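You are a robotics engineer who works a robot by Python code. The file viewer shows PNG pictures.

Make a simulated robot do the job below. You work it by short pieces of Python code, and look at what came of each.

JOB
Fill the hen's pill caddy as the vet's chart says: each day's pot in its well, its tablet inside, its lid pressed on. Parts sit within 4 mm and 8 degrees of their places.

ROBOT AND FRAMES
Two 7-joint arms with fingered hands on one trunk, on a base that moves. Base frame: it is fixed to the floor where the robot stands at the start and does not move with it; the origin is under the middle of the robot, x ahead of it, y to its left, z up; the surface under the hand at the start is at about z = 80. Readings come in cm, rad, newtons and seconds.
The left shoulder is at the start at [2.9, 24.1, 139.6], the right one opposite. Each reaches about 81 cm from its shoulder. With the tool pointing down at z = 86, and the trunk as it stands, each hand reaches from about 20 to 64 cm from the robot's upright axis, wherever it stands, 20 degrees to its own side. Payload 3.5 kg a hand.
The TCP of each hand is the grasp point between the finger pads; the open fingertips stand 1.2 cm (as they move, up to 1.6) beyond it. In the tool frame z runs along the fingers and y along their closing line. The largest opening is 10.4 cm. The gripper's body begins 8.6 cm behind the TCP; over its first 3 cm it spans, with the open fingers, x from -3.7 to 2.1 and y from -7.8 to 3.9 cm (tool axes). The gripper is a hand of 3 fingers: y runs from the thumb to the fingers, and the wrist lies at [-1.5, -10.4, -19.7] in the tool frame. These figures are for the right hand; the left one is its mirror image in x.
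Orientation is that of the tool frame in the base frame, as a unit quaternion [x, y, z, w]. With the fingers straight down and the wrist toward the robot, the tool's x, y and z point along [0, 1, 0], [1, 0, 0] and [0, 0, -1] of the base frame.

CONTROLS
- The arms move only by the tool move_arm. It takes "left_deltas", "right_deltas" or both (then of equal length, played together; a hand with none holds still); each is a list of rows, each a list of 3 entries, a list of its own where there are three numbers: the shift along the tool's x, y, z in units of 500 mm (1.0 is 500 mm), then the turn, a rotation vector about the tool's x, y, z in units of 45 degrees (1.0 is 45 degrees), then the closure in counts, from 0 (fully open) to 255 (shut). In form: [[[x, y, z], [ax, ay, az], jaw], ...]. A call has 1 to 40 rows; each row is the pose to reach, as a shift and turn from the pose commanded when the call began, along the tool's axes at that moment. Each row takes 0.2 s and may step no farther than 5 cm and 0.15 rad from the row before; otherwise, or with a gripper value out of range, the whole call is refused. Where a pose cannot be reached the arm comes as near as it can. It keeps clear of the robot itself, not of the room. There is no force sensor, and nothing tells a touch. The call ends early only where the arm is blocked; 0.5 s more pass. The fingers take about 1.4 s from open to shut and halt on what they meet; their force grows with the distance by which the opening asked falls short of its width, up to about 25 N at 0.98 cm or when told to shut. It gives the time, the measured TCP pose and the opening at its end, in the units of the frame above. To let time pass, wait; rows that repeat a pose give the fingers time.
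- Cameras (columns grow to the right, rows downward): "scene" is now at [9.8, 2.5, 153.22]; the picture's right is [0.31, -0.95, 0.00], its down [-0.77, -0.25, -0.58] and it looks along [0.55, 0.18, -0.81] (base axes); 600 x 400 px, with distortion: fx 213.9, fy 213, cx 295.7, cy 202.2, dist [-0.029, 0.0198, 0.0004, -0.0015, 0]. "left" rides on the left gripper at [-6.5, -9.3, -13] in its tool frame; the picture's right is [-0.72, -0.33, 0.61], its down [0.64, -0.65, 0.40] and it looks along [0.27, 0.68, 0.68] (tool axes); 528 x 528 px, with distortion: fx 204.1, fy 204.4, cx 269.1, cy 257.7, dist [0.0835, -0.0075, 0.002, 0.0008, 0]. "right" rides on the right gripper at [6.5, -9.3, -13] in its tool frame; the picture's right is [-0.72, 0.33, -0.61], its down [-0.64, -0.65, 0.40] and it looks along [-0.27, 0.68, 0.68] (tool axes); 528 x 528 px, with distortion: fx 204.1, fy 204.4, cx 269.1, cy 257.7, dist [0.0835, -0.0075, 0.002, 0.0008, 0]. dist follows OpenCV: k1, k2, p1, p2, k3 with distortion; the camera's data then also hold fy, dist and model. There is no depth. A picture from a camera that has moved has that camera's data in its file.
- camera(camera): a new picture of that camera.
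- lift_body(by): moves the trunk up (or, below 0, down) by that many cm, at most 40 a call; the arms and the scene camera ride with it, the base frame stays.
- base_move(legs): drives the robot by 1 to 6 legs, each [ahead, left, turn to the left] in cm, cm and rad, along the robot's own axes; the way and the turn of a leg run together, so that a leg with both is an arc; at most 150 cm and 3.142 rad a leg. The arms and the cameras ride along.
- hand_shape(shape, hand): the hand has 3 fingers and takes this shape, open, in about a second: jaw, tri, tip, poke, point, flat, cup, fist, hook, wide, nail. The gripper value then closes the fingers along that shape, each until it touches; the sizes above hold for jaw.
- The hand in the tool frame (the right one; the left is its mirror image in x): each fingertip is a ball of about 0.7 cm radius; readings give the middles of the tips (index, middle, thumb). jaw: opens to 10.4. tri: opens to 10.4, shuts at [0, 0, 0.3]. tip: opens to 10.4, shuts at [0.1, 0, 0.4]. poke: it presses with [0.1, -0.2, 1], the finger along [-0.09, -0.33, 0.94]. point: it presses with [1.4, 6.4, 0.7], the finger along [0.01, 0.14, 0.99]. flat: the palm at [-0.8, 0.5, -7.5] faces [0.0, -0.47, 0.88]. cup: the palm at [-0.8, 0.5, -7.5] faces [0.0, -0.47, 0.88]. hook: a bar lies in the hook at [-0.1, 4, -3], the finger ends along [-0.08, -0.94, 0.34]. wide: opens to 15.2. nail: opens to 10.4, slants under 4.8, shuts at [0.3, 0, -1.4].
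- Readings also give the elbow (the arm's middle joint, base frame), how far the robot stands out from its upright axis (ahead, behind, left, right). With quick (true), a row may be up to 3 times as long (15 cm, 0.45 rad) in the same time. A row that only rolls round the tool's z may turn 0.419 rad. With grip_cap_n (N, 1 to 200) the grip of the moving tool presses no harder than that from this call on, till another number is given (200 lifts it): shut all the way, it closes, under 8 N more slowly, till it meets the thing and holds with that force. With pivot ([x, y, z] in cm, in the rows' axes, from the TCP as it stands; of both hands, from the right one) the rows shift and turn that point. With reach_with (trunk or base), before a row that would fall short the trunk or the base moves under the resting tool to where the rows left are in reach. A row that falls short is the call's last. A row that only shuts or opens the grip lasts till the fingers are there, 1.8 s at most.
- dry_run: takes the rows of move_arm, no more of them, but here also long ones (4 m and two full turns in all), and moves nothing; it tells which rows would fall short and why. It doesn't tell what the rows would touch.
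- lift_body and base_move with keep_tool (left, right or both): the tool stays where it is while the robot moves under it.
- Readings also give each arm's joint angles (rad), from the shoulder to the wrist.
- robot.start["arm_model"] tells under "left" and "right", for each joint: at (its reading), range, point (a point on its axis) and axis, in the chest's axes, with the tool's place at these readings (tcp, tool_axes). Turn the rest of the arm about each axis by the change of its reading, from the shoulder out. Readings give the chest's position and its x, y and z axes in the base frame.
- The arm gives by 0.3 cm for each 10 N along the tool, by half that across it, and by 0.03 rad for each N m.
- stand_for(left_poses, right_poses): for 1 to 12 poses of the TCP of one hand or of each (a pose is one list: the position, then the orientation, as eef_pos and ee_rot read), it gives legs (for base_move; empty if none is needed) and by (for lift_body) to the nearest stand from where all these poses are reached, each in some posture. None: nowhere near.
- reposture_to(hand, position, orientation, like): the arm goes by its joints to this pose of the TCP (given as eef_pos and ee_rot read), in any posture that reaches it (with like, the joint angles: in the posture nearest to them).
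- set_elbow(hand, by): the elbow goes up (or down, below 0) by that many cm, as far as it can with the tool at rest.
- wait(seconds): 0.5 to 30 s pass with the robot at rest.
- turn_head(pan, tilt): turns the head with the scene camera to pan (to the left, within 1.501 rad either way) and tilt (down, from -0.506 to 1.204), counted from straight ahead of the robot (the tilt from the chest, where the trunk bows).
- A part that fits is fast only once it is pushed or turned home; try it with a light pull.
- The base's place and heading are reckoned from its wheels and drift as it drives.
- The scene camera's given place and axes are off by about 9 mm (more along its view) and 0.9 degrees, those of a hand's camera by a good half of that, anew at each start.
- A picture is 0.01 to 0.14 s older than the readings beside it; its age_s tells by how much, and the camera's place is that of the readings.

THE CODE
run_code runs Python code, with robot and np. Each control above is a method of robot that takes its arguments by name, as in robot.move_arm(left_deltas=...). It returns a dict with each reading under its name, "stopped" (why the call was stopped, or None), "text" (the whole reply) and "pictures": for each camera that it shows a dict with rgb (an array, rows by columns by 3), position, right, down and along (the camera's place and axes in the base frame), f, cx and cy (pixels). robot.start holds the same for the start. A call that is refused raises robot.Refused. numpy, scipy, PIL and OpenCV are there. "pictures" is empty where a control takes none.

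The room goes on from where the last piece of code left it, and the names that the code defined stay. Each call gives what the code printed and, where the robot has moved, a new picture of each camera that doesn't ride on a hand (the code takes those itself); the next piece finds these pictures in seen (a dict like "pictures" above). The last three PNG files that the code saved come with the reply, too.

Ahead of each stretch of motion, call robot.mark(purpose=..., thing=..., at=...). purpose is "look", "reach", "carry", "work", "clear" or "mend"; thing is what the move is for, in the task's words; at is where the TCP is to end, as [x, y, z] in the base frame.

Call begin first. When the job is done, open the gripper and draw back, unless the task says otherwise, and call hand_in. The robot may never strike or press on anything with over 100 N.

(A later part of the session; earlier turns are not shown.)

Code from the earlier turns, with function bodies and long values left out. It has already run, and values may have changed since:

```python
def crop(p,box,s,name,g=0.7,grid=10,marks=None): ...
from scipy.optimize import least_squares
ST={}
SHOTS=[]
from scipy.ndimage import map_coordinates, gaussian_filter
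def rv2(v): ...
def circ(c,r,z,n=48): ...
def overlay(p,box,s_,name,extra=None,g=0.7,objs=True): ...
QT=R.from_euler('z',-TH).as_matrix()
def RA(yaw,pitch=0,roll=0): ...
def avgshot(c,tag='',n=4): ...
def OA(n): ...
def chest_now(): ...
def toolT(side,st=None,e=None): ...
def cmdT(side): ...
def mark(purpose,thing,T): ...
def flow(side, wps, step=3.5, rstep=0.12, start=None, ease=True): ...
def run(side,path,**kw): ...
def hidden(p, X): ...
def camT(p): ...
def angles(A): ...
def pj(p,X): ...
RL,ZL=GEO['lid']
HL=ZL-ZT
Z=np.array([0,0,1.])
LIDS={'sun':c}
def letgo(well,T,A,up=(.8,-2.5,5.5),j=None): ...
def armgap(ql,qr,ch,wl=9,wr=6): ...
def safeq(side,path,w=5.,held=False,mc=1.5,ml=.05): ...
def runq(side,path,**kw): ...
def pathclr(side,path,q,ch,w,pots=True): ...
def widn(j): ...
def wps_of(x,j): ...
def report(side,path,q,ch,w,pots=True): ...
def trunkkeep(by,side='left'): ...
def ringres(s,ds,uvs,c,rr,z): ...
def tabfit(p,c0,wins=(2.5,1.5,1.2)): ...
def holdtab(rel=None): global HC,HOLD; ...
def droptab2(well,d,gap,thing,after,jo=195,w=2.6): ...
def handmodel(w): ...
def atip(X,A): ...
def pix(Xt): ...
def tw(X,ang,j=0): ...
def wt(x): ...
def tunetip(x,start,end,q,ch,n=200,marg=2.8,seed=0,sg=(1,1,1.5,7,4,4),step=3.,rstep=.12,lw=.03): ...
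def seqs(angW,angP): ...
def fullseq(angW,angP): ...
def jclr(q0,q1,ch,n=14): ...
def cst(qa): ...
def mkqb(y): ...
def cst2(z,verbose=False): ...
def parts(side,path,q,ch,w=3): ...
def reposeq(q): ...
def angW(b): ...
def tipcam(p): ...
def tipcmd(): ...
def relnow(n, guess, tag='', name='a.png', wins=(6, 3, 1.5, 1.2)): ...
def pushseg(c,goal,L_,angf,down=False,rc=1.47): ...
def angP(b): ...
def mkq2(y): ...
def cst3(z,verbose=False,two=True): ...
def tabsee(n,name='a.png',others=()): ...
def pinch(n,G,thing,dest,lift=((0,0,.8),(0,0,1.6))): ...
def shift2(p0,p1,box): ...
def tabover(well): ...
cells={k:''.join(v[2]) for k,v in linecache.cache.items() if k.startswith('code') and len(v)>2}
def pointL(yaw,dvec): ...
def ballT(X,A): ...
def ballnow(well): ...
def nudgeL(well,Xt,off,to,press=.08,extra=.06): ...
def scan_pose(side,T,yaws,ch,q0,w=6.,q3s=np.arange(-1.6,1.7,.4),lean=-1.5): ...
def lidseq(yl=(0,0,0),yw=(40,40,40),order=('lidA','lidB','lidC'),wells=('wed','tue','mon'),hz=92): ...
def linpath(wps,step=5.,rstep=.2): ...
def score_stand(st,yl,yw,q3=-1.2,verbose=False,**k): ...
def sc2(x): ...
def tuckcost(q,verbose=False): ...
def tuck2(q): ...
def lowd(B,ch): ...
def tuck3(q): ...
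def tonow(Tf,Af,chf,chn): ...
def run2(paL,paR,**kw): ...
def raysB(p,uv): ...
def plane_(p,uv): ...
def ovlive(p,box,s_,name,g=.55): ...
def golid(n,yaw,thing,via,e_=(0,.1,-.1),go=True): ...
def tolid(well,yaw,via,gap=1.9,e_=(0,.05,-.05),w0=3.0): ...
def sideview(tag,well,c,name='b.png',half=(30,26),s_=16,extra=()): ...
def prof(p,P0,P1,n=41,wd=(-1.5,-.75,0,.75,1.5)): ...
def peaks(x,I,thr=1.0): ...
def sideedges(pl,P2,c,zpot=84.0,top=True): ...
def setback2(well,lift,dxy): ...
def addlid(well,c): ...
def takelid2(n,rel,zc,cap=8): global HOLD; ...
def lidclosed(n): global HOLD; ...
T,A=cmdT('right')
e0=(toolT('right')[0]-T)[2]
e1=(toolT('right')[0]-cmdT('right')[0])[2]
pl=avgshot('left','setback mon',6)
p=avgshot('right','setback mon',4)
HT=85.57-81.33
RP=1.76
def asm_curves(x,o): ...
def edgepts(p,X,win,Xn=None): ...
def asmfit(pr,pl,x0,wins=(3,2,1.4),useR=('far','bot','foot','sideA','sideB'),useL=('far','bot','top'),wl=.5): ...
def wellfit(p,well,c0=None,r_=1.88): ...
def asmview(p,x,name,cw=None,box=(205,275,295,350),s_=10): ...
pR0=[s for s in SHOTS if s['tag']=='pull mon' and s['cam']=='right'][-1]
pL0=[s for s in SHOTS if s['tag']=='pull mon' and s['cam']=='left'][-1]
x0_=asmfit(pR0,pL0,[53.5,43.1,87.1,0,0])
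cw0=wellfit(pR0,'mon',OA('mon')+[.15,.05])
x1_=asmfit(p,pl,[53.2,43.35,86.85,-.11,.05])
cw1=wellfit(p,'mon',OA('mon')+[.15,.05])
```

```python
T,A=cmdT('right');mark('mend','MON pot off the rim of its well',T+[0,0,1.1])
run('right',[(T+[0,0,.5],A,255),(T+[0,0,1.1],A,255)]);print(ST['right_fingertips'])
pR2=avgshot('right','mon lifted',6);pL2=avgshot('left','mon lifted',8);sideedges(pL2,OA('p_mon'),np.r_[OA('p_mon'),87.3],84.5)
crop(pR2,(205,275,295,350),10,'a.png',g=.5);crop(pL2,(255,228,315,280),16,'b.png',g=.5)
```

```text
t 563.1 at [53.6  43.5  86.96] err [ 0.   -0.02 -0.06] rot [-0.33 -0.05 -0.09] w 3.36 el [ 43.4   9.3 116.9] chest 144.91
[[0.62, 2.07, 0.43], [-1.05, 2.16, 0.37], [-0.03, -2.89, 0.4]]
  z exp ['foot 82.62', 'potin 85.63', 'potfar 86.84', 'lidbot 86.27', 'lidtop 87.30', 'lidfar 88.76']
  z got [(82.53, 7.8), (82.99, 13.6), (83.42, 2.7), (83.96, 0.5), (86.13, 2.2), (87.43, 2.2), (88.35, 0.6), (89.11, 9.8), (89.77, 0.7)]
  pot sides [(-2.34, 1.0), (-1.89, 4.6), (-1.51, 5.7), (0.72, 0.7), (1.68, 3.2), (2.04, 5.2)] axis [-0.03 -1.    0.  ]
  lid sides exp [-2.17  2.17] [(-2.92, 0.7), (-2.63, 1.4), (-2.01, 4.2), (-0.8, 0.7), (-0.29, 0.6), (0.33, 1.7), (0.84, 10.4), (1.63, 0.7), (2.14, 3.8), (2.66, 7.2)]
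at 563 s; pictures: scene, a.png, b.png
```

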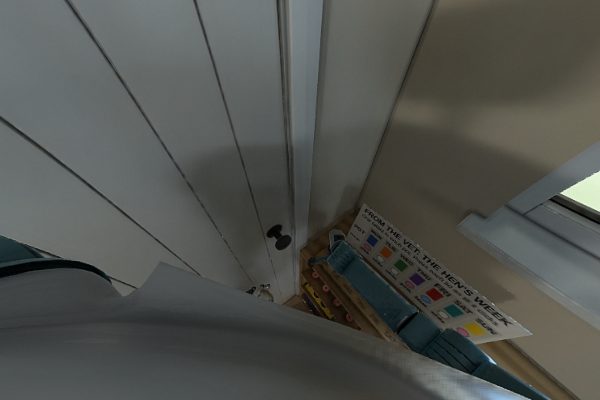

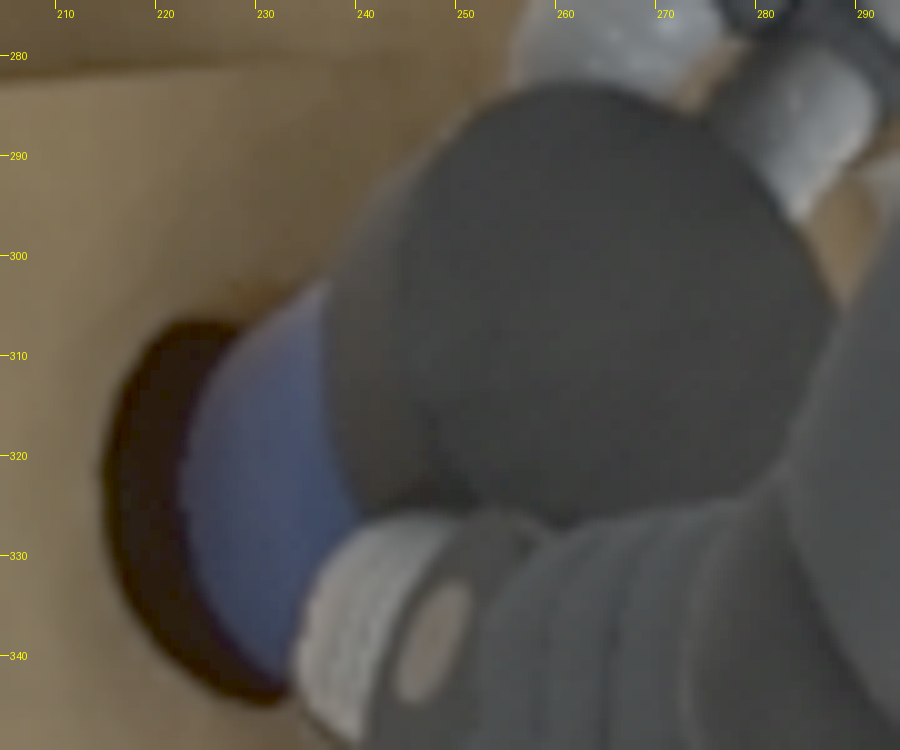

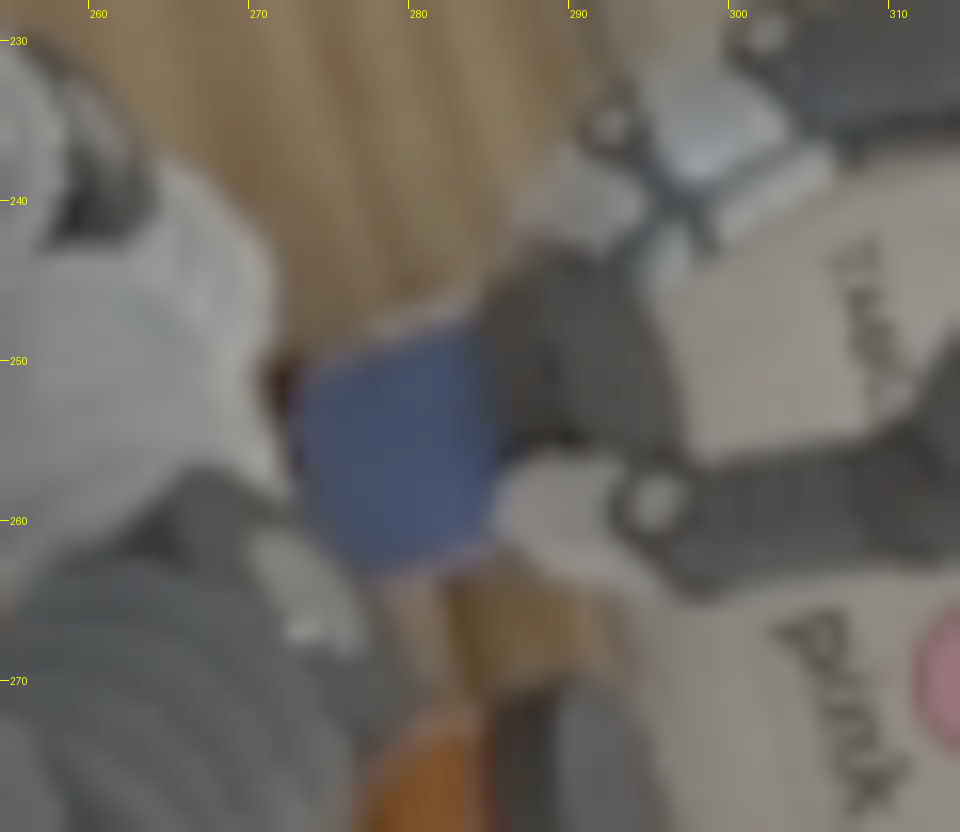

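```python
from scipy.ndimage import gaussian_filter1d
def edgepts2(p,X,win,mode,inside):
    U=pj(p,X);t=np.gradient(U,axis=0);t/=np.linalg.norm(t,axis=1)[:,None];n=np.c_[-t[:,1],t[:,0]];n*=np.sign(((inside-U)*n).sum(1))[:,None];ss=np.arange(-win-1,win+1.01,.2);E=[];G_=[]
    for u,nn,tt in zip(U,n,t):
        I=np.mean([np.stack([map_coordinates(p['g'][...,k],(u+e*tt+ss[:,None]*nn)[:,::-1].T,order=1) for k in range(3)],1) for e in(-.7,0,.7)],0);I=np.sqrt(I+3);dI=gaussian_filter1d(I,3,axis=0,order=1,mode='nearest')[5:-5]
        g=np.linalg.norm(dI,axis=1) if mode is None else dI@mode;i=g.argmax();ok=0<i<len(g)-1
        dx=.5*(g[i-1]-g[i+1])/(g[i-1]-2*g[i]+g[i+1]) if ok else 0
        E.append(u+(ss[i+5]+.2*dx)*nn);G_.append(g[i]*5 if ok else 0)
    return np.array(E),n,np.array(G_)
def asm2(x,o):
    global HT
    sv=HT;HT=x[5];out=asm_curves(x,o);HT=sv;return out
def wellalign(p,well):
    p['ds']=np.zeros(6)
    for it in range(2):
        o=camT(p)[0];c=OA(well).copy();v=np.r_[o[:2]-c,0];v/=np.linalg.norm(v);s_=np.cross(Z,v);t=np.radians(np.linspace(-70,70,26))[:,None];f_=lambda c:np.r_[c,82.45]+1.88*(np.cos(t)*v+np.sin(t)*s_)
        for win in((3,1.6) if it==0 else (1.2,)):
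            E,n,g=edgepts2(p,f_(c),win,-np.ones(3)/1.7,pj(p,np.r_[c,82.45])[0]);ok=(g>.3)&~hidden(p,f_(c)@QT);c=least_squares(lambda c:((pj(p,f_(c))-E)*n).sum(1)[ok],c,loss='soft_l1',f_scale=.3).x
        p['ds'][:3]+=QT.T@np.r_[OA(well)-c,0]
    return p['ds'][:3].round(2)
def asmfit2(pr,pl,x0,col,wins=(2.5,1.6,1.2),lsig=1.):
    x0=np.array(x0,float);x=x0.copy();col=np.array(col,float)/np.linalg.norm(col)
    for win in wins:
        obs=[]
        for p_,use in((pr,('far','bot','foot','sideB')),(pl,('far','bot','top','sideA','sideB'))):
            o=camT(p_)[0];C,ax=asm2(x,o);cen=pj(p_,x[:3]-ax*(0 if p_ is pl else 0))[0]
            for k in use:
                X=C[k];m=len(X);mode={'foot':col,'far':-np.ones(3)/1.7}.get(k);ins=pj(p_,x[:3]-ax*{'foot':x[5],'bot':HL,'sideA':2.7,'sideB':2.7}.get(k,0))[0]
                E,n,g=edgepts2(p_,X,win if p_ is pr else min(win,1.5),mode,ins);ok=g>(.04 if p_ is pl else .1)
                if p_ is pr: ok&=~hidden(p_,X@QT)
                elif k[:4]!='side': ok&=np.abs(np.arange(m)-(m-1)/2)<m*.17
                else: ok&=(np.arange(m)>=2)&(np.arange(m)<6)
                obs.append((p_,o,k,E,n,ok))
        def res(x):
            r=[(((pj(p_,asm2(x,o)[0][k])-E)*n).sum(1))[ok]*(1 if p_ is pr else .7) for p_,o,k,E,n,ok in obs]
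            return np.r_[np.concatenate(r),(x-x0)*[.5,.5,.5,2,2,1/lsig]]
        x=least_squares(res,x,loss='soft_l1',f_scale=.4,x_scale=[1,1,1,.2,.2,1]).x
    ax=asm2(x,camT(pr)[0])[1];print('top',x[:3].round(2),'tilt',np.degrees(x[3:5]).round(1),'len',x[5].round(2),'foot',(x[:3]-x[5]*ax).round(2),[(p_['cam'][0]+k,int(ok.sum()),round(float(np.median((((pj(p_,asm2(x,o)[0][k])-E)*n).sum(1))[ok])),2)) for p_,o,k,E,n,ok in obs if ok.sum()])
    return x
def last(tag,cam): return [s for s in SHOTS if s['tag']==tag and s['cam']==cam][-1]
for nm_,pr_,pl_,well,x0,col in (('wed',last('pull wed','right'),last('pull wed','left'),'wed',[53.4,30.95,86.85,0,0,4.24],(.3,1,.5)),('tue',last('pull tue','right'),last('pull tue 2','left'),'tue',[53.34,37.05,86.8,0,0,4.24],(1,.6,.3)),('mon0',pR0,pL0,'mon',[53.35,43.0,87.15,.02,0,4.24],(.3,.5,1)),('mon2',pR2,pL2,'mon',[53.3,42.95,87.4,-.06,.04,4.24],(.3,.5,1))):
    print(nm_,OA(well),wellalign(pr_,well))
    for ls_ in(.01,1.): x=asmfit2(pr_,pl_,x0,col,lsig=ls_)
def asmview2(p,x,name,cw=None,box=(205,275,295,350),s_=10):
    C,ax=asm2(x,camT(p)[0]);ex=list(C.values())
    if cw is not None: ex.append(circ(cw,1.88,82.45,40))
    overlay(p,box,s_,name,objs=False,g=.5,extra=np.concatenate(ex)@QT)
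asmview2(pR2,x,'a.png',OA('mon'));asmview2(pL2,x,'b.png',None,(255,228,315,280),16)
```

```text
wed [53.4  31.08] [-0.13  0.17  0.  ]
top [53.26 31.05 87.  ] tilt [-0.7  0.2] len 4.24 foot [53.32 31.04 82.76] [('rfar', 11, -0.13), ('rbot', 16, -0.02), ('rfoot', 19, 0.04), ('rsideB', 7, 0.32), ('lfar', 8, 0.28), ('lbot', 8, 0.13), ('ltop', 4, -0.9), ('lsideA', 4, -0.73), ('lsideB', 4, -0.77)]
top [53.24 31.05 87.04] tilt [0.1 0.2] len 4.12 foot [53.23 31.03 82.92] [('rfar', 11, -0.1), ('rbot', 16, 0.01), ('rfoot', 19, 0.06), ('rsideB', 7, 0.25), ('lfar', 8, 0.27), ('lbot', 8, 0.37), ('ltop', 4, -0.66), ('lsideA', 4, -0.85), ('lsideB', 4, -0.69)]
tue [53.34 37.05] [-0.09  0.32  0.  ]
top [53.2 37.1 87.1] tilt [0.3 0.8] len 4.24 foot [53.19 37.04 82.86] [('rfar', 12, 0.01), ('rbot', 12, 0.0), ('rfoot', 19, 0.05), ('rsideB', 5, 0.55), ('lfar', 8, -0.04), ('lbot', 8, 0.28), ('ltop', 4, -0.24), ('lsideA', 4, 0.12), ('lsideB', 4, 0.86)]
top [53.21 37.1  87.09] tilt [0.  0.8] len 4.27 foot [53.21 37.03 82.82] [('rfar', 12, -0.01), ('rbot', 12, 0.01), ('rfoot', 20, 0.02), ('rsideB', 4, 0.53), ('lfar', 8, -0.03), ('lbot', 8, 0.21), ('ltop', 4, -0.3), ('lsideA', 4, 0.14), ('lsideB', 4, 0.85)]
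mon0 [53.3  43.01] [-0.21  0.07  0.  ]
top [53.24 43.01 87.26] tilt [ 1.5 -0.5] len 4.24 foot [53.13 43.04 83.02] [('rfar', 11, -0.09), ('rbot', 12, -0.02), ('rfoot', 18, -0.02), ('rsideB', 5, 0.11), ('lfar', 8, 0.22), ('lbot', 7, 0.42), ('ltop', 3, -0.59), ('lsideA', 3, 0.31), ('lsideB', 4, -0.38)]
top [53.23 43.01 87.28] tilt [ 1.7 -0.5] len 4.21 foot [53.1  43.04 83.06] [('rfar', 11, -0.07), ('rbot', 12, -0.02), ('rfoot', 18, -0.01), ('rsideB', 5, 0.08), ('lfar', 8, 0.2), ('lbot', 7, 0.48), ('ltop', 3, -0.53), ('lsideA', 3, 0.31), ('lsideB', 4, -0.37)]
mon2 [53.3  43.01] [0.03 0.14 0.  ]
top [53.19 43.07 87.52] tilt [-4.3  4.6] len 4.24 foot [53.5  42.73 83.31] [('rfar', 11, -0.17), ('rbot', 11, -0.04), ('rfoot', 16, -0.05), ('rsideB', 8, 0.27), ('lfar', 8, 0.28), ('lbot', 6, 0.13), ('ltop', 4, -0.85), ('lsideA', 4, 0.21), ('lsideB', 4, -0.49)]
top [53.16 43.07 87.56] tilt [-3.6  4.8] len 4.14 foot [53.41 42.72 83.45] [('rfar', 11, -0.15), ('rbot', 11, -0.01), ('rfoot', 16, -0.04), ('rsideB', 8, 0.18), ('lfar', 8, 0.27), ('lbot', 6, 0.33), ('ltop', 4, -0.63), ('lsideA', 4, 0.11), ('lsideB', 4, -0.42)]
at 563 s; pictures: a.png, b.png
```

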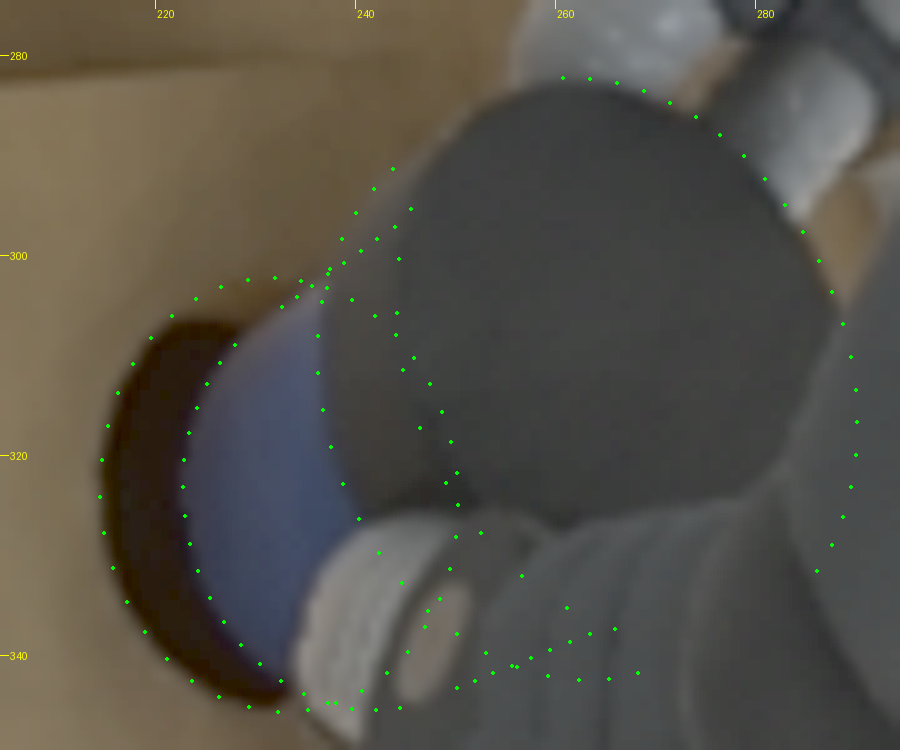

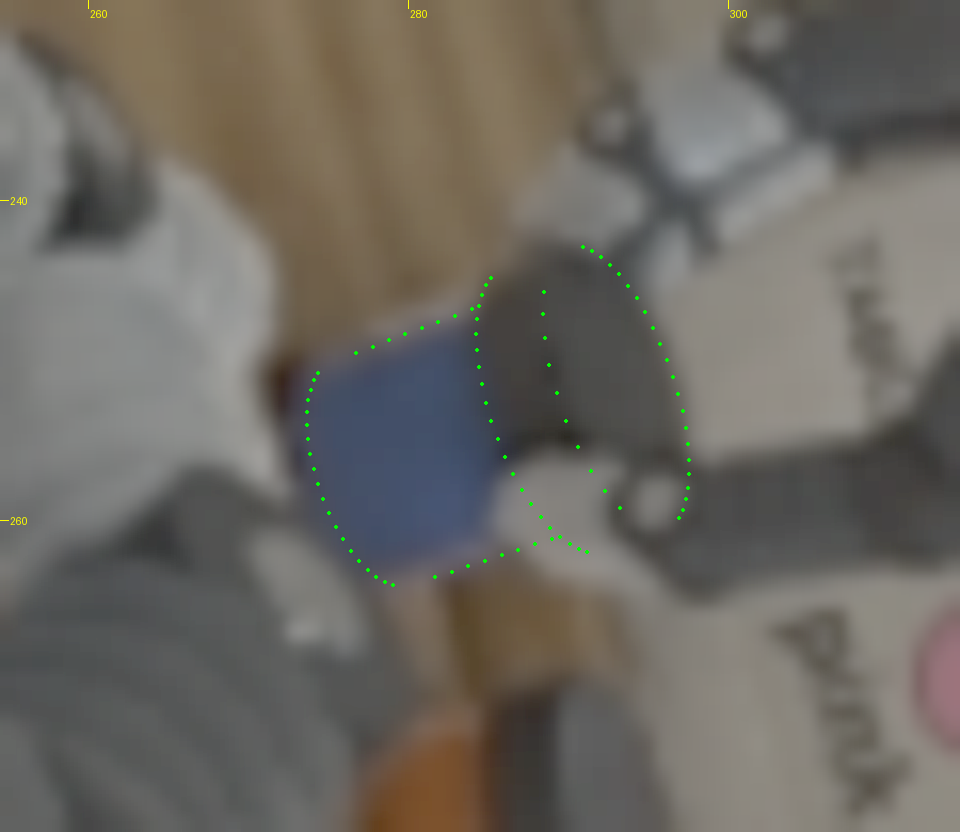

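```python
T,A=cmdT('right');foot=np.array([53.62,42.78,83.03]);W_=rv2(np.radians([4.1,4.1,0]));A1=W_@A;T1=foot+W_@(T-foot)+[-.35,.19,-.22];print(T1-T,angles(A1))
path=[(T+(T1-T)*.5+[0,0,.2],rv2(np.radians([2.05,2.05,0]))@A,255),(T1+[0,0,.25],A1,255),(T1,A1,255)];safeq('right',path+[(T1-[0,0,1.7],A1,255)],w=3.7,mc=1.5)
mark('mend','MON pot back into its well',T1-[0,0,1.45]);runq('right',path)
def monlook(tag,x0):
    pR=avgshot('right',tag,6);pL=avgshot('left',tag,8);print(wellalign(pR,'mon'));x=asmfit2(pR,pL,x0,(.3,.5,1),lsig=.01);x=asmfit2(pR,pL,x,(.3,.5,1),lsig=.01,wins=(1.5,1.2))
    sideedges(pL,OA('p_mon'),x[:3]-[0,0,.25],84.2);asmview2(pR,x,'a.png',OA('mon'));asmview2(pL,x,'b.png',None,(255,228,315,280),16);return x
x3=monlook('mon upright',[53.15,42.95,87.3,0,0,4.24])
```

```text
[-0.06 -0.1  -0.19] [44.86  1.39  4.3 ]
4 [('tip-foot', (3.3, 3)), ('middle-chart', (3.7, 3)), ('cam-knob', (4.9, 0))] lim 0.43 (2, 3) q6 0.69 self 2.9 ik 0.0 dq 0.1 q [ 0.35  0.03 -0.97  1.02 -0.24 -0.69  1.01] el [ 44.   9. 117.]
t 564.1 at [53.5  43.4  86.88] err [-0.03 -0.03  0.05] rot [-0.14  0.13 -0.15] w 3.36 el [ 43.9   8.  116.8] chest 144.91
   q [ 0.34  0.06 -0.97  1.13 -0.2  -0.77  0.98]
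[-0.15  0.13  0.  ]
top [53.22 42.94 87.43] tilt [-0.2  0.7] len 4.24 foot [53.24 42.89 83.19] [('rfar', 12, -0.03), ('rbot', 8, -0.09), ('rfoot', 16, 0.0), ('rsideB', 7, 0.18), ('lfar', 8, 0.2), ('lbot', 7, 0.48), ('ltop', 4, -0.45), ('lsideA', 4, 0.25), ('lsideB', 4, -0.47)]
top [53.22 42.94 87.44] tilt [-0.2  0.7] len 4.24 foot [53.24 42.89 83.2 ] [('rfar', 12, -0.01), ('rbot', 8, -0.08), ('rfoot', 16, 0.01), ('rsideB', 6, 0.17), ('lfar', 8, 0.19), ('lbot', 7, 0.5), ('ltop', 4, -0.43), ('lsideA', 4, 0.24), ('lsideB', 4, -0.46)]
  z exp ['foot 82.62', 'potin 85.63', 'potfar 86.84', 'lidbot 86.14', 'lidtop 87.17', 'lidfar 88.64']
  z got [(82.53, 7.4), (82.99, 11.1), (83.46, 1.4), (86.08, 2.3), (87.42, 2.9), (88.85, 9.2), (89.44, 0.7), (89.84, 0.5)]
  pot sides [(-2.55, 0.6), (-1.89, 4.0), (-1.54, 5.7), (1.63, 3.9), (1.96, 3.7)] axis [-0.03 -1.    0.  ]
  lid sides exp [-2.05  2.29] [(-2.54, 0.5), (-1.99, 5.0), (0.36, 1.9), (0.87, 11.9), (1.71, 1.1), (2.29, 5.0), (2.79, 8.7)]
at 564 s; pictures: scene, a.png, b.png
```

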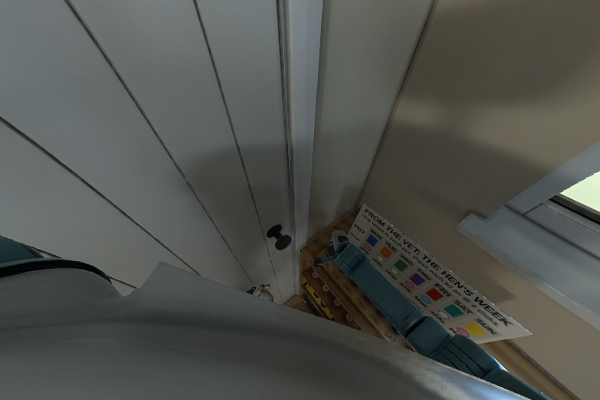

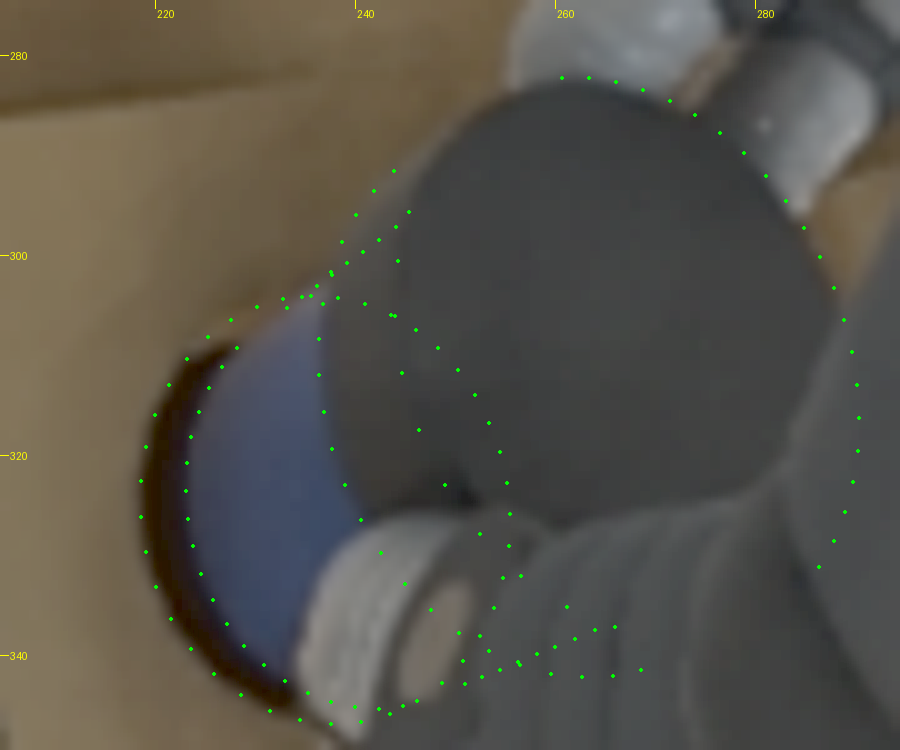

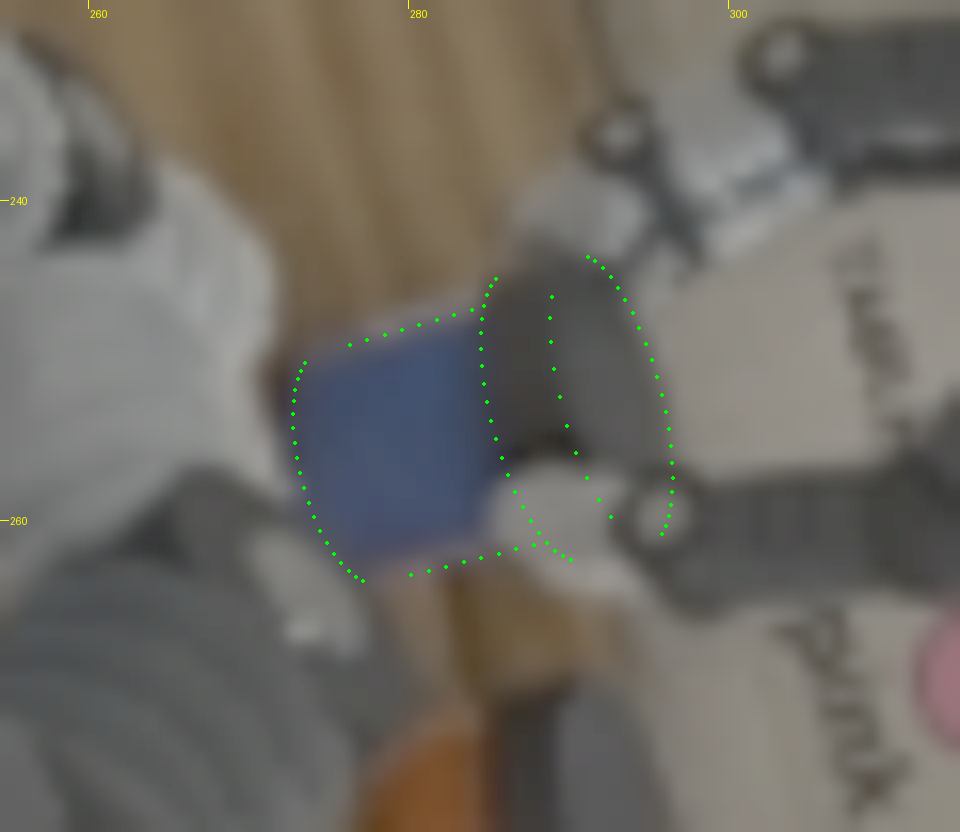

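```python
T,A=cmdT('right');run('right',[(T+[-.02,.06,-.2],A,255),(T+[-.02,.06,-.42],A,255)])
x4=monlook('mon mouth',[53.2,43.0,87.0,0,0,4.24])
```

```text
t 564.8 at [53.49 43.59 86.54] err [-0.02  0.1   0.13] rot [-0.14  0.13 -0.15] w 3.37 el [ 43.6   8.4 116.6] chest 144.91
[-0.15  0.14  0.  ]
top [53.19 43.09 86.96] tilt [-0.9  1.1] len 4.24 foot [53.26 43.   82.72] [('rfar', 12, -0.11), ('rbot', 10, -0.02), ('rfoot', 15, -0.1), ('rsideB', 6, 0.61), ('lfar', 8, 0.17), ('lbot', 7, 0.27), ('ltop', 3, -0.79), ('lsideA', 2, 0.05), ('lsideB', 4, -0.47)]
top [53.19 43.09 86.96] tilt [-0.9  1.1] len 4.24 foot [53.26 43.   82.72] [('rfar', 12, -0.11), ('rbot', 10, -0.02), ('rfoot', 15, -0.09), ('rsideB', 6, 0.61), ('lfar', 8, 0.16), ('lbot', 7, 0.27), ('ltop', 3, -0.79), ('lsideA', 2, 0.06), ('lsideB', 4, -0.47)]
  z exp ['foot 82.62', 'potin 85.63', 'potfar 86.84', 'lidbot 85.65', 'lidtop 86.68', 'lidfar 88.20']
  z got [(82.55, 8.2), (82.99, 13.2), (83.46, 1.3), (85.65, 1.9), (86.96, 3.4), (88.4, 8.5), (89.04, 0.7), (89.72, 0.6)]
  pot sides [(-2.55, 0.5), (-1.97, 2.7), (-1.66, 3.6), (-0.55, 0.8), (1.47, 2.8), (1.81, 2.8)] axis [-0.03 -1.    0.  ]
  lid sides exp [-2.2   2.14] [(-2.87, 1.3), (-2.57, 1.4), (-2.11, 5.5), (0.24, 2.4), (0.73, 12.4), (1.58, 0.6), (2.13, 5.1), (2.62, 8.7)]
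at 565 s; pictures: scene, a.png, b.png
```

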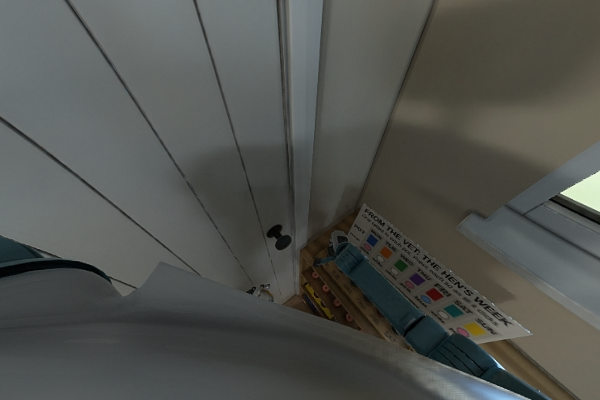

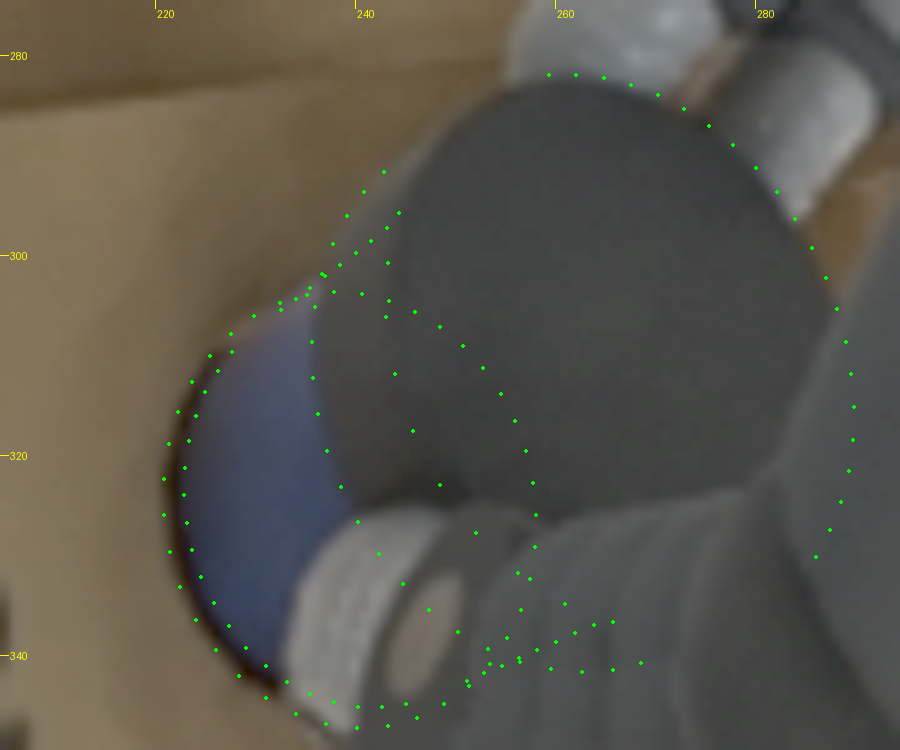

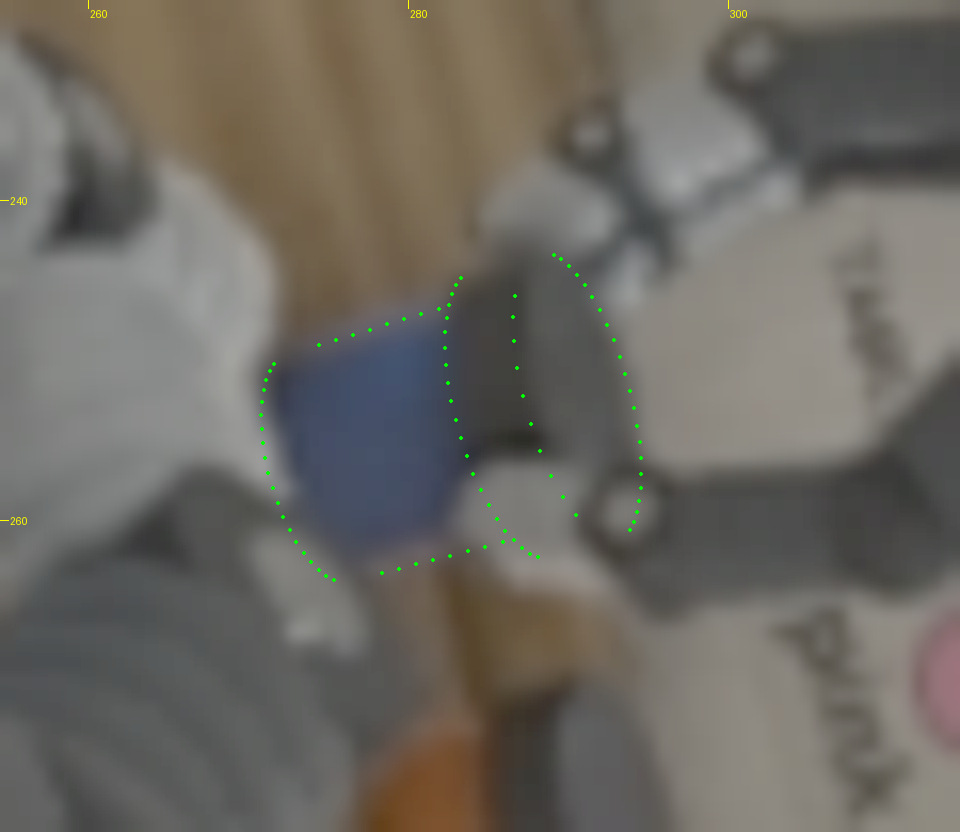

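```python
T,A=cmdT('right');run('right',[(T+[-.02,-.02,-.2],A,255),(T+[-.02,-.02,-.4],A,255)])
pL=avgshot('left','mon in',8);sideedges(pL,OA('p_mon'),np.r_[OA('p_mon'),86.37],84.2);pR=avgshot('right','mon in',4);crop(pR,(205,275,295,350),10,'a.png',g=.5);crop(pL,(255,228,315,280),16,'b.png',g=.5)
```

```text
t 565.8 at [53.44 43.43 86.02] err [-0.04 -0.03  0.01] rot [-0.19  0.03 -0.16] w 3.39 el [ 43.8   8.4 116.8] chest 144.91
  z exp ['foot 82.62', 'potin 85.63', 'potfar 86.84', 'lidbot 85.34', 'lidtop 86.37', 'lidfar 87.92']
  z got [(82.53, 8.1), (82.97, 13.0), (83.42, 1.3), (85.2, 2.1), (86.55, 2.8), (87.53, 0.5), (88.01, 11.5), (88.46, 0.6), (89.76, 1.0)]
  pot sides [(-1.6, 3.5), (0.33, 0.6), (0.86, 4.1), (1.29, 2.2), (1.65, 1.7), (1.9, 1.8), (2.25, 2.8), (2.8, 0.5)] axis [-0.03 -1.    0.  ]
  lid sides exp [-2.17  2.17] [(-2.65, 1.3), (-2.03, 4.3), (-0.48, 0.6), (0.3, 2.1), (0.84, 11.5), (1.25, 1.1), (2.12, 3.7), (2.61, 9.5)]
at 566 s; pictures: scene, a.png, b.png
```

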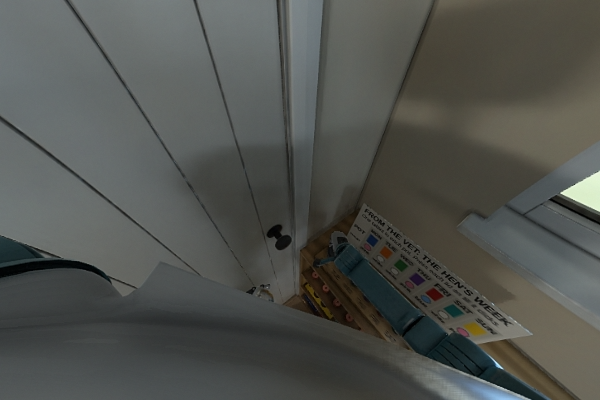

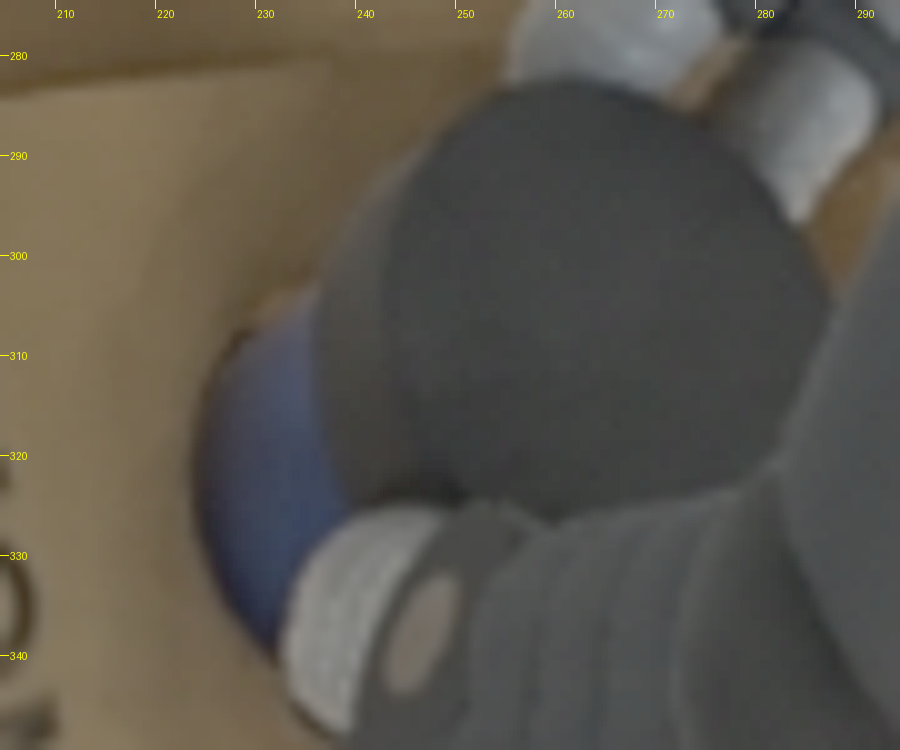

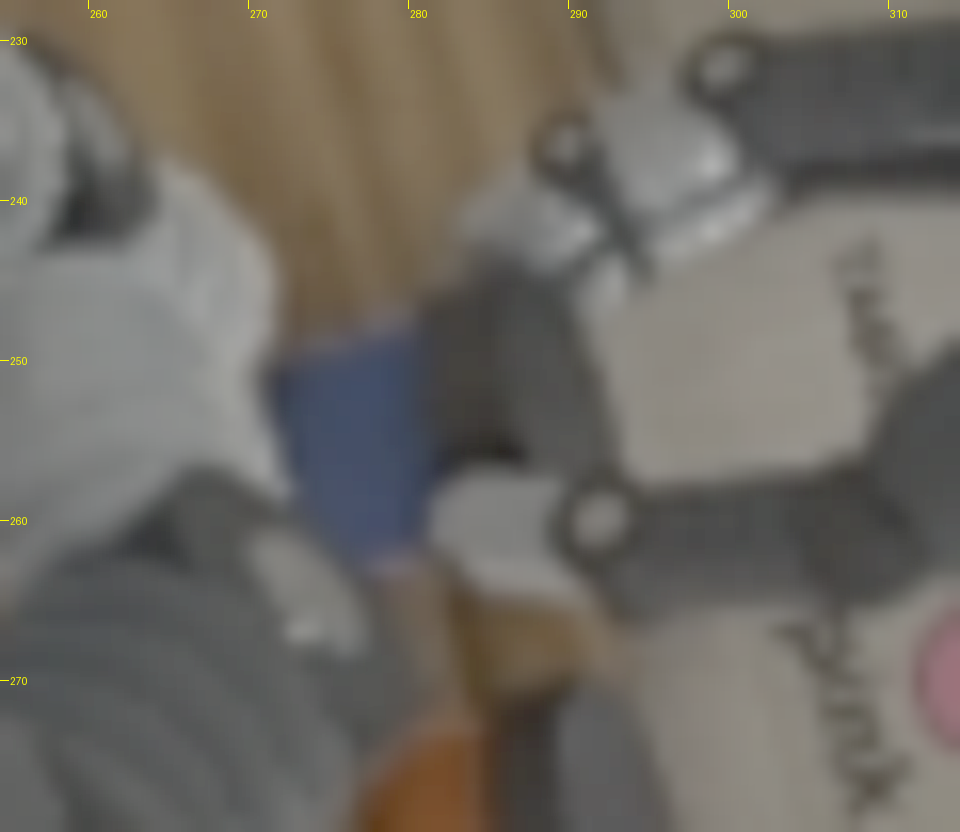

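```python
T,A=cmdT('right');T=T+[0,0,-1.0];mark('carry','MON pot onto the floor of its well',T)
run('right',[(T+[0,0,.62],A,255),(T+[0,0,.28],A,255),(T,A,255)])
p=letgo('mon',T,A,up=(-.3,-2.5,5.5))
pl=sideview('mon done','mon',LIDS['mon']);sideedges(pl,OA('mon'),np.r_[OA('mon'),85.57],83.7)
```

```text
t 566.9 at [53.48 43.54 85.24] err [-0.01  0.07  0.23] rot [-0.04  0.08 -0.27] w 3.41 el [ 43.5   9.  116.7] chest 144.92
jaw 116
6 rows; [('tip-foot', (2.8, 0)), ('middle-foot', (3.1, 0)), ('middle-chart', (3.5, 0)), ('tip-chart', (4.4, 0))] lim 0.42 (2, 0) ikerr 0.0 self 2.7 q [ 0.28  0.17 -0.96  1.41 -0.15 -0.91  0.93] el [ 44.6   4.1 116.3]
t 568.5 at [53.28 40.97 90.59] err [0.09 0.01 0.08] rot [-0.04  0.08 -0.27] w 5.87 el [ 44.9   4.1 116.1] chest 144.92
mon lid [53.41 43.03 85.63] off pot [ 0.15 -0.03] off well [0.11 0.02] tilt [-0.01  0.92] {1: (19, 0.13), 2: (14, 0.2), 5: (10, -0.09)}
no features
left ds [0. 0. 0.]
  z exp ['foot 82.62', 'potin 85.63', 'potfar 86.84', 'lidbot 84.54', 'lidtop 85.57', 'lidfar 87.19']
  z got [(82.52, 8.2), (82.97, 12.6), (83.42, 1.4), (84.36, 2.0), (85.57, 3.1), (87.24, 8.6), (87.77, 0.9), (88.2, 0.8), (88.76, 1.0)]
  pot sides [(-2.75, 0.9), (-1.59, 3.6), (0.17, 0.5), (0.43, 0.6), (0.85, 0.6), (1.56, 4.6), (1.92, 2.6), (2.4, 0.5)] axis [-0.03 -1.    0.  ]
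  lid sides exp [-2.17  2.17] [(-1.98, 4.3), (-0.5, 1.0), (0.28, 0.8), (1.92, 3.2), (2.29, 1.3)]
at 569 s; pictures: scene, a.png, b.png
```

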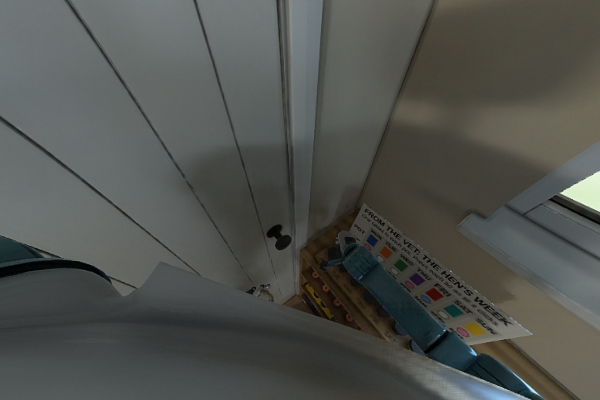

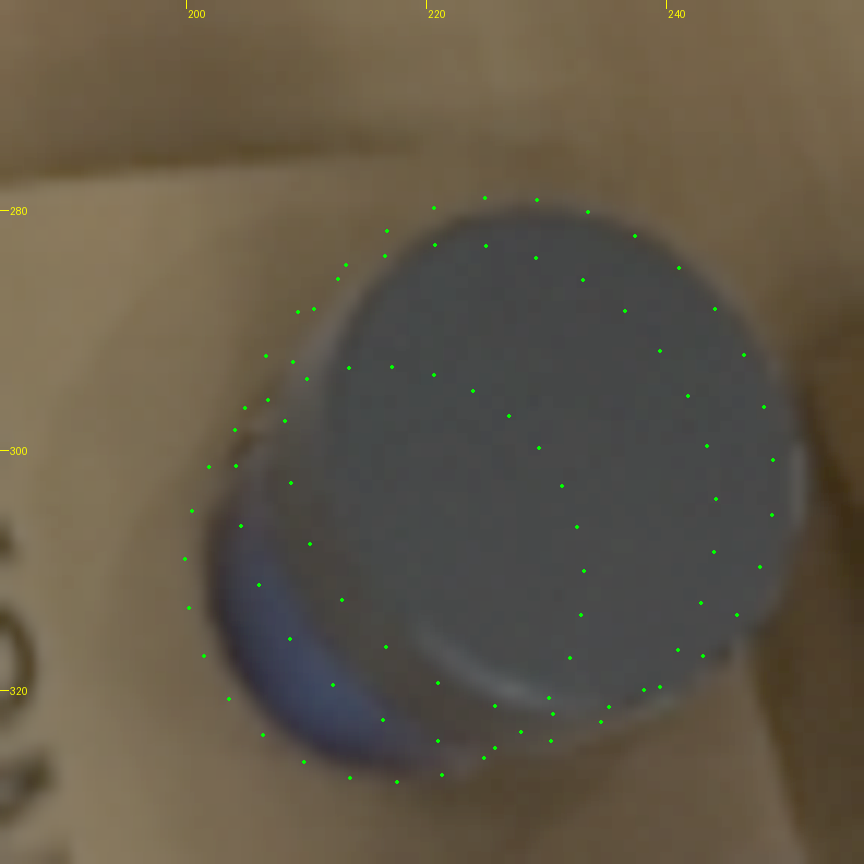

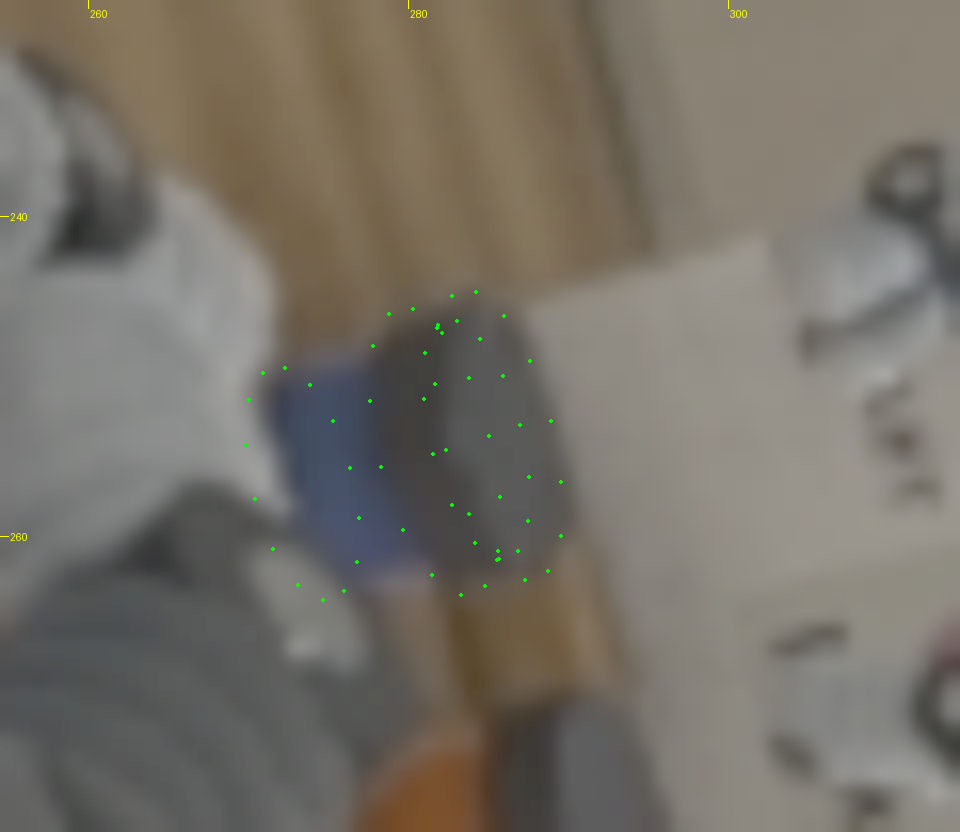

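```python
Af=RA(35,-1.4,-1.5);Hf=np.array([50.5,29.,105.5]);path=flow('right',[((51.8,36,97.5),RA(41,-1.4,1.5),50),(Hf,Af,0)],step=4.2)
r=safeq('right',path,w=10.4,mc=2.);print('gap',min(armgap(np.array(ST['left_joint angles']),q,chest_now(),wr=10.4) for q in r['qs']))
mark('clear','hands clear of the caddy',Hf);runq('right',path)
pr=avgshot('right','final',8);pl=avgshot('left','final',8);ps=avgshot('scene','final',6)
addlid('mon',np.array([53.32,43.01]))
crop(pr,(90,215,330,528),4,'a.png',g=.55,grid=20);crop(pl,(245,230,385,440),6,'b.png',g=.55,grid=20);crop(ps,(285,190,545,400),4,'c.png',g=.5,grid=20)
for w_ in('mon','tue','wed','thu','fri','sat','sun'):
    print(w_);sideedges(pl,OA(w_),np.r_[OA(w_),85.57],83.5)
```

```text
6 [('middle-chart', (4.1, 0)), ('tip-foot', (8.4, 0)), ('cam-knob', (8.6, 0)), ('index-lwall', (13.8, 2))] lim 0.24 (4, 5) q6 1.01 self 1.7 ik 0.0 dq 0.19 q [ 0.1   0.41 -0.92  2.28 -0.25 -1.62  0.93] el [ 44.  -5. 117.]
gap 18.295146849173417
t 570.2 at [ 50.53  29.18 105.58] err [0.03 0.18 0.08] rot [-0.1   0.04  0.07] w 9.6 el [ 44.4  -4.7 116.4] chest 144.95
   q [ 0.1   0.41 -0.92  2.28 -0.24 -1.63  0.92]
mon
  z exp ['foot 82.62', 'potin 85.63', 'potfar 86.84', 'lidbot 84.54', 'lidtop 85.57', 'lidfar 87.19']
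  z got [(82.53, 8.1), (82.96, 12.3), (83.41, 1.6), (84.37, 1.9), (85.58, 3.6), (86.76, 0.8), (87.24, 8.3), (88.19, 0.8), (88.77, 1.2)]
  pot sides [(-2.69, 0.9), (-1.59, 3.7), (0.16, 0.6), (0.83, 0.6), (1.57, 4.6), (1.93, 2.6), (2.55, 0.6)] axis [-0.03 -1.    0.  ]
  lid sides exp [-2.17  2.17] [(-1.97, 4.4), (-0.5, 1.1), (0.24, 0.7), (1.94, 2.9), (2.33, 1.2)]
tue
  z exp ['foot 82.62', 'potin 85.63', 'potfar 86.82', 'lidbot 84.54', 'lidtop 85.57', 'lidfar 87.17']
  z got [(81.93, 1.5), (82.2, 1.3), (82.69, 5.7), (83.15, 3.4), (84.49, 3.7), (85.69, 3.6), (86.85, 0.8), (87.32, 8.0), (88.57, 0.7), (89.0, 1.6), (89.79, 6.9)]
  pot sides [(-2.69, 0.7), (-2.41, 0.8), (-1.91, 2.7), (-1.56, 2.7), (-0.04, 0.7), (0.32, 1.0), (0.99, 0.7), (1.46, 2.1), (1.78, 2.7)] axis [-0.16 -0.99  0.  ]
  lid sides exp [-2.17  2.17] [(-2.1, 4.2), (-1.6, 0.6), (1.04, 0.5), (1.94, 3.2)]
wed
  z exp ['foot 82.61', 'potin 85.62', 'potfar 86.78', 'lidbot 84.54', 'lidtop 85.57', 'lidfar 87.12']
  z got [(81.59, 5.0), (82.06, 2.2), (82.71, 6.3), (83.11, 1.3), (84.01, 0.7), (84.49, 0.7), (85.65, 3.9), (87.2, 4.4), (87.79, 3.5), (88.78, 0.7), (89.13, 1.1), (89.54, 0.7), (89.84, 0.6)]
  pot sides [(-2.18, 0.7), (-1.72, 3.5), (1.56, 4.4), (2.56, 1.2)] axis [-0.28 -0.96  0.  ]
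  lid sides exp [-2.17  2.17] [(-2.15, 5.3), (-1.66, 0.7), (-0.86, 0.6), (1.96, 3.8)]
thu
  z exp ['foot 82.60', 'potin 85.61', 'potfar 86.72', 'lidbot 84.54', 'lidtop 85.57', 'lidfar 87.06']
  z got [(81.91, 4.8), (82.21, 0.9), (82.69, 7.1), (83.15, 1.9), (83.59, 0.5), (84.06, 1.1), (84.4, 0.8), (85.7, 5.9), (87.1, 4.1), (87.75, 4.6), (88.26, 0.7), (88.71, 1.4), (89.88, 4.7)]
  pot sides [(-2.77, 0.6), (-2.41, 0.8), (-1.69, 5.3), (-1.22, 0.6), (-0.32, 0.5), (0.51, 0.7), (1.59, 4.8), (2.23, 1.2)] axis [-0.39 -0.92  0.  ]
  lid sides exp [-2.17  2.17] [(-2.71, 0.5), (-2.49, 1.0), (-2.07, 5.6), (-1.62, 0.7), (1.96, 3.6)]
fri
  z exp ['foot 82.60', 'potin 85.59', 'potfar 86.65', 'lidbot 84.54', 'lidtop 85.57', 'lidfar 86.99']
  z got []
  pot sides [(-2.41, 1.1), (-1.86, 3.5), (-1.58, 11.2), (-1.31, 2.3), (-1.08, 0.9), (-0.6, 1.0), (0.39, 2.3), (0.71, 14.4), (1.53, 7.2), (1.98, 1.8), (2.47, 0.8)] axis [-0.49 -0.87  0.  ]
  lid sides exp [-2.17  2.17] [(-2.13, 7.3), (-1.59, 15.6), (-1.29, 3.5), (-1.03, 0.7), (-0.52, 1.0), (0.42, 5.1), (0.71, 18.2), (1.14, 1.7), (1.9, 7.5), (2.85, 0.8)]
sat
  z exp ['foot 82.59', 'potin 85.58', 'potfar 86.57', 'lidbot 84.54', 'lidtop 85.57', 'lidfar 86.91']
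  z got [(82.04, 3.8), (82.7, 9.0), (83.18, 1.7), (83.76, 1.1), (84.44, 1.4), (85.69, 10.3), (86.14, 0.6), (86.37, 0.9), (86.98, 2.3), (87.52, 4.0), (88.83, 2.9), (89.27, 2.2), (89.85, 0.7)]
  pot sides [(-2.19, 0.9), (-1.76, 8.8), (-1.34, 1.1), (-0.56, 0.7), (-0.27, 0.8), (0.19, 0.6), (0.91, 1.5), (1.56, 9.4), (2.32, 3.1), (2.67, 1.3)] axis [-0.57 -0.82  0.  ]
  lid sides exp [-2.17  2.17] [(-2.91, 3.5), (-2.17, 9.4), (-0.49, 0.5), (1.08, 0.7), (1.97, 14.6), (2.39, 4.0)]
sun
  z exp ['foot 82.58', 'potin 85.56', 'potfar 86.50', 'lidbot 84.54', 'lidtop 85.57', 'lidfar 86.82']
  z got [(82.06, 5.4), (82.66, 10.2), (83.59, 1.9), (84.04, 1.6), (84.45, 7.1), (85.09, 0.5), (85.6, 12.9), (86.04, 0.5), (86.77, 3.3), (87.1, 9.0), (87.55, 4.1), (87.98, 4.1), (88.47, 5.3), (88.95, 6.4), (89.74, 3.4)]
  pot sides [(-2.72, 13.8), (-2.34, 4.2), (-1.49, 1.6), (-1.2, 8.7), (-0.36, 1.7), (0.45, 2.3), (1.19, 4.0), (1.7, 13.1), (2.7, 1.7)] axis [-0.64 -0.77  0.  ]
  lid sides exp [-2.17  2.17] [(-2.77, 3.9), (-2.23, 4.3), (-1.61, 0.7), (-1.42, 2.9), (-1.12, 15.4), (-0.64, 0.9), (-0.29, 0.6), (1.45, 0.7), (2.1, 30.7), (2.38, 2.6), (2.55, 1.1)]
at 583 s; pictures: scene, a.png, b.png, c.png
```

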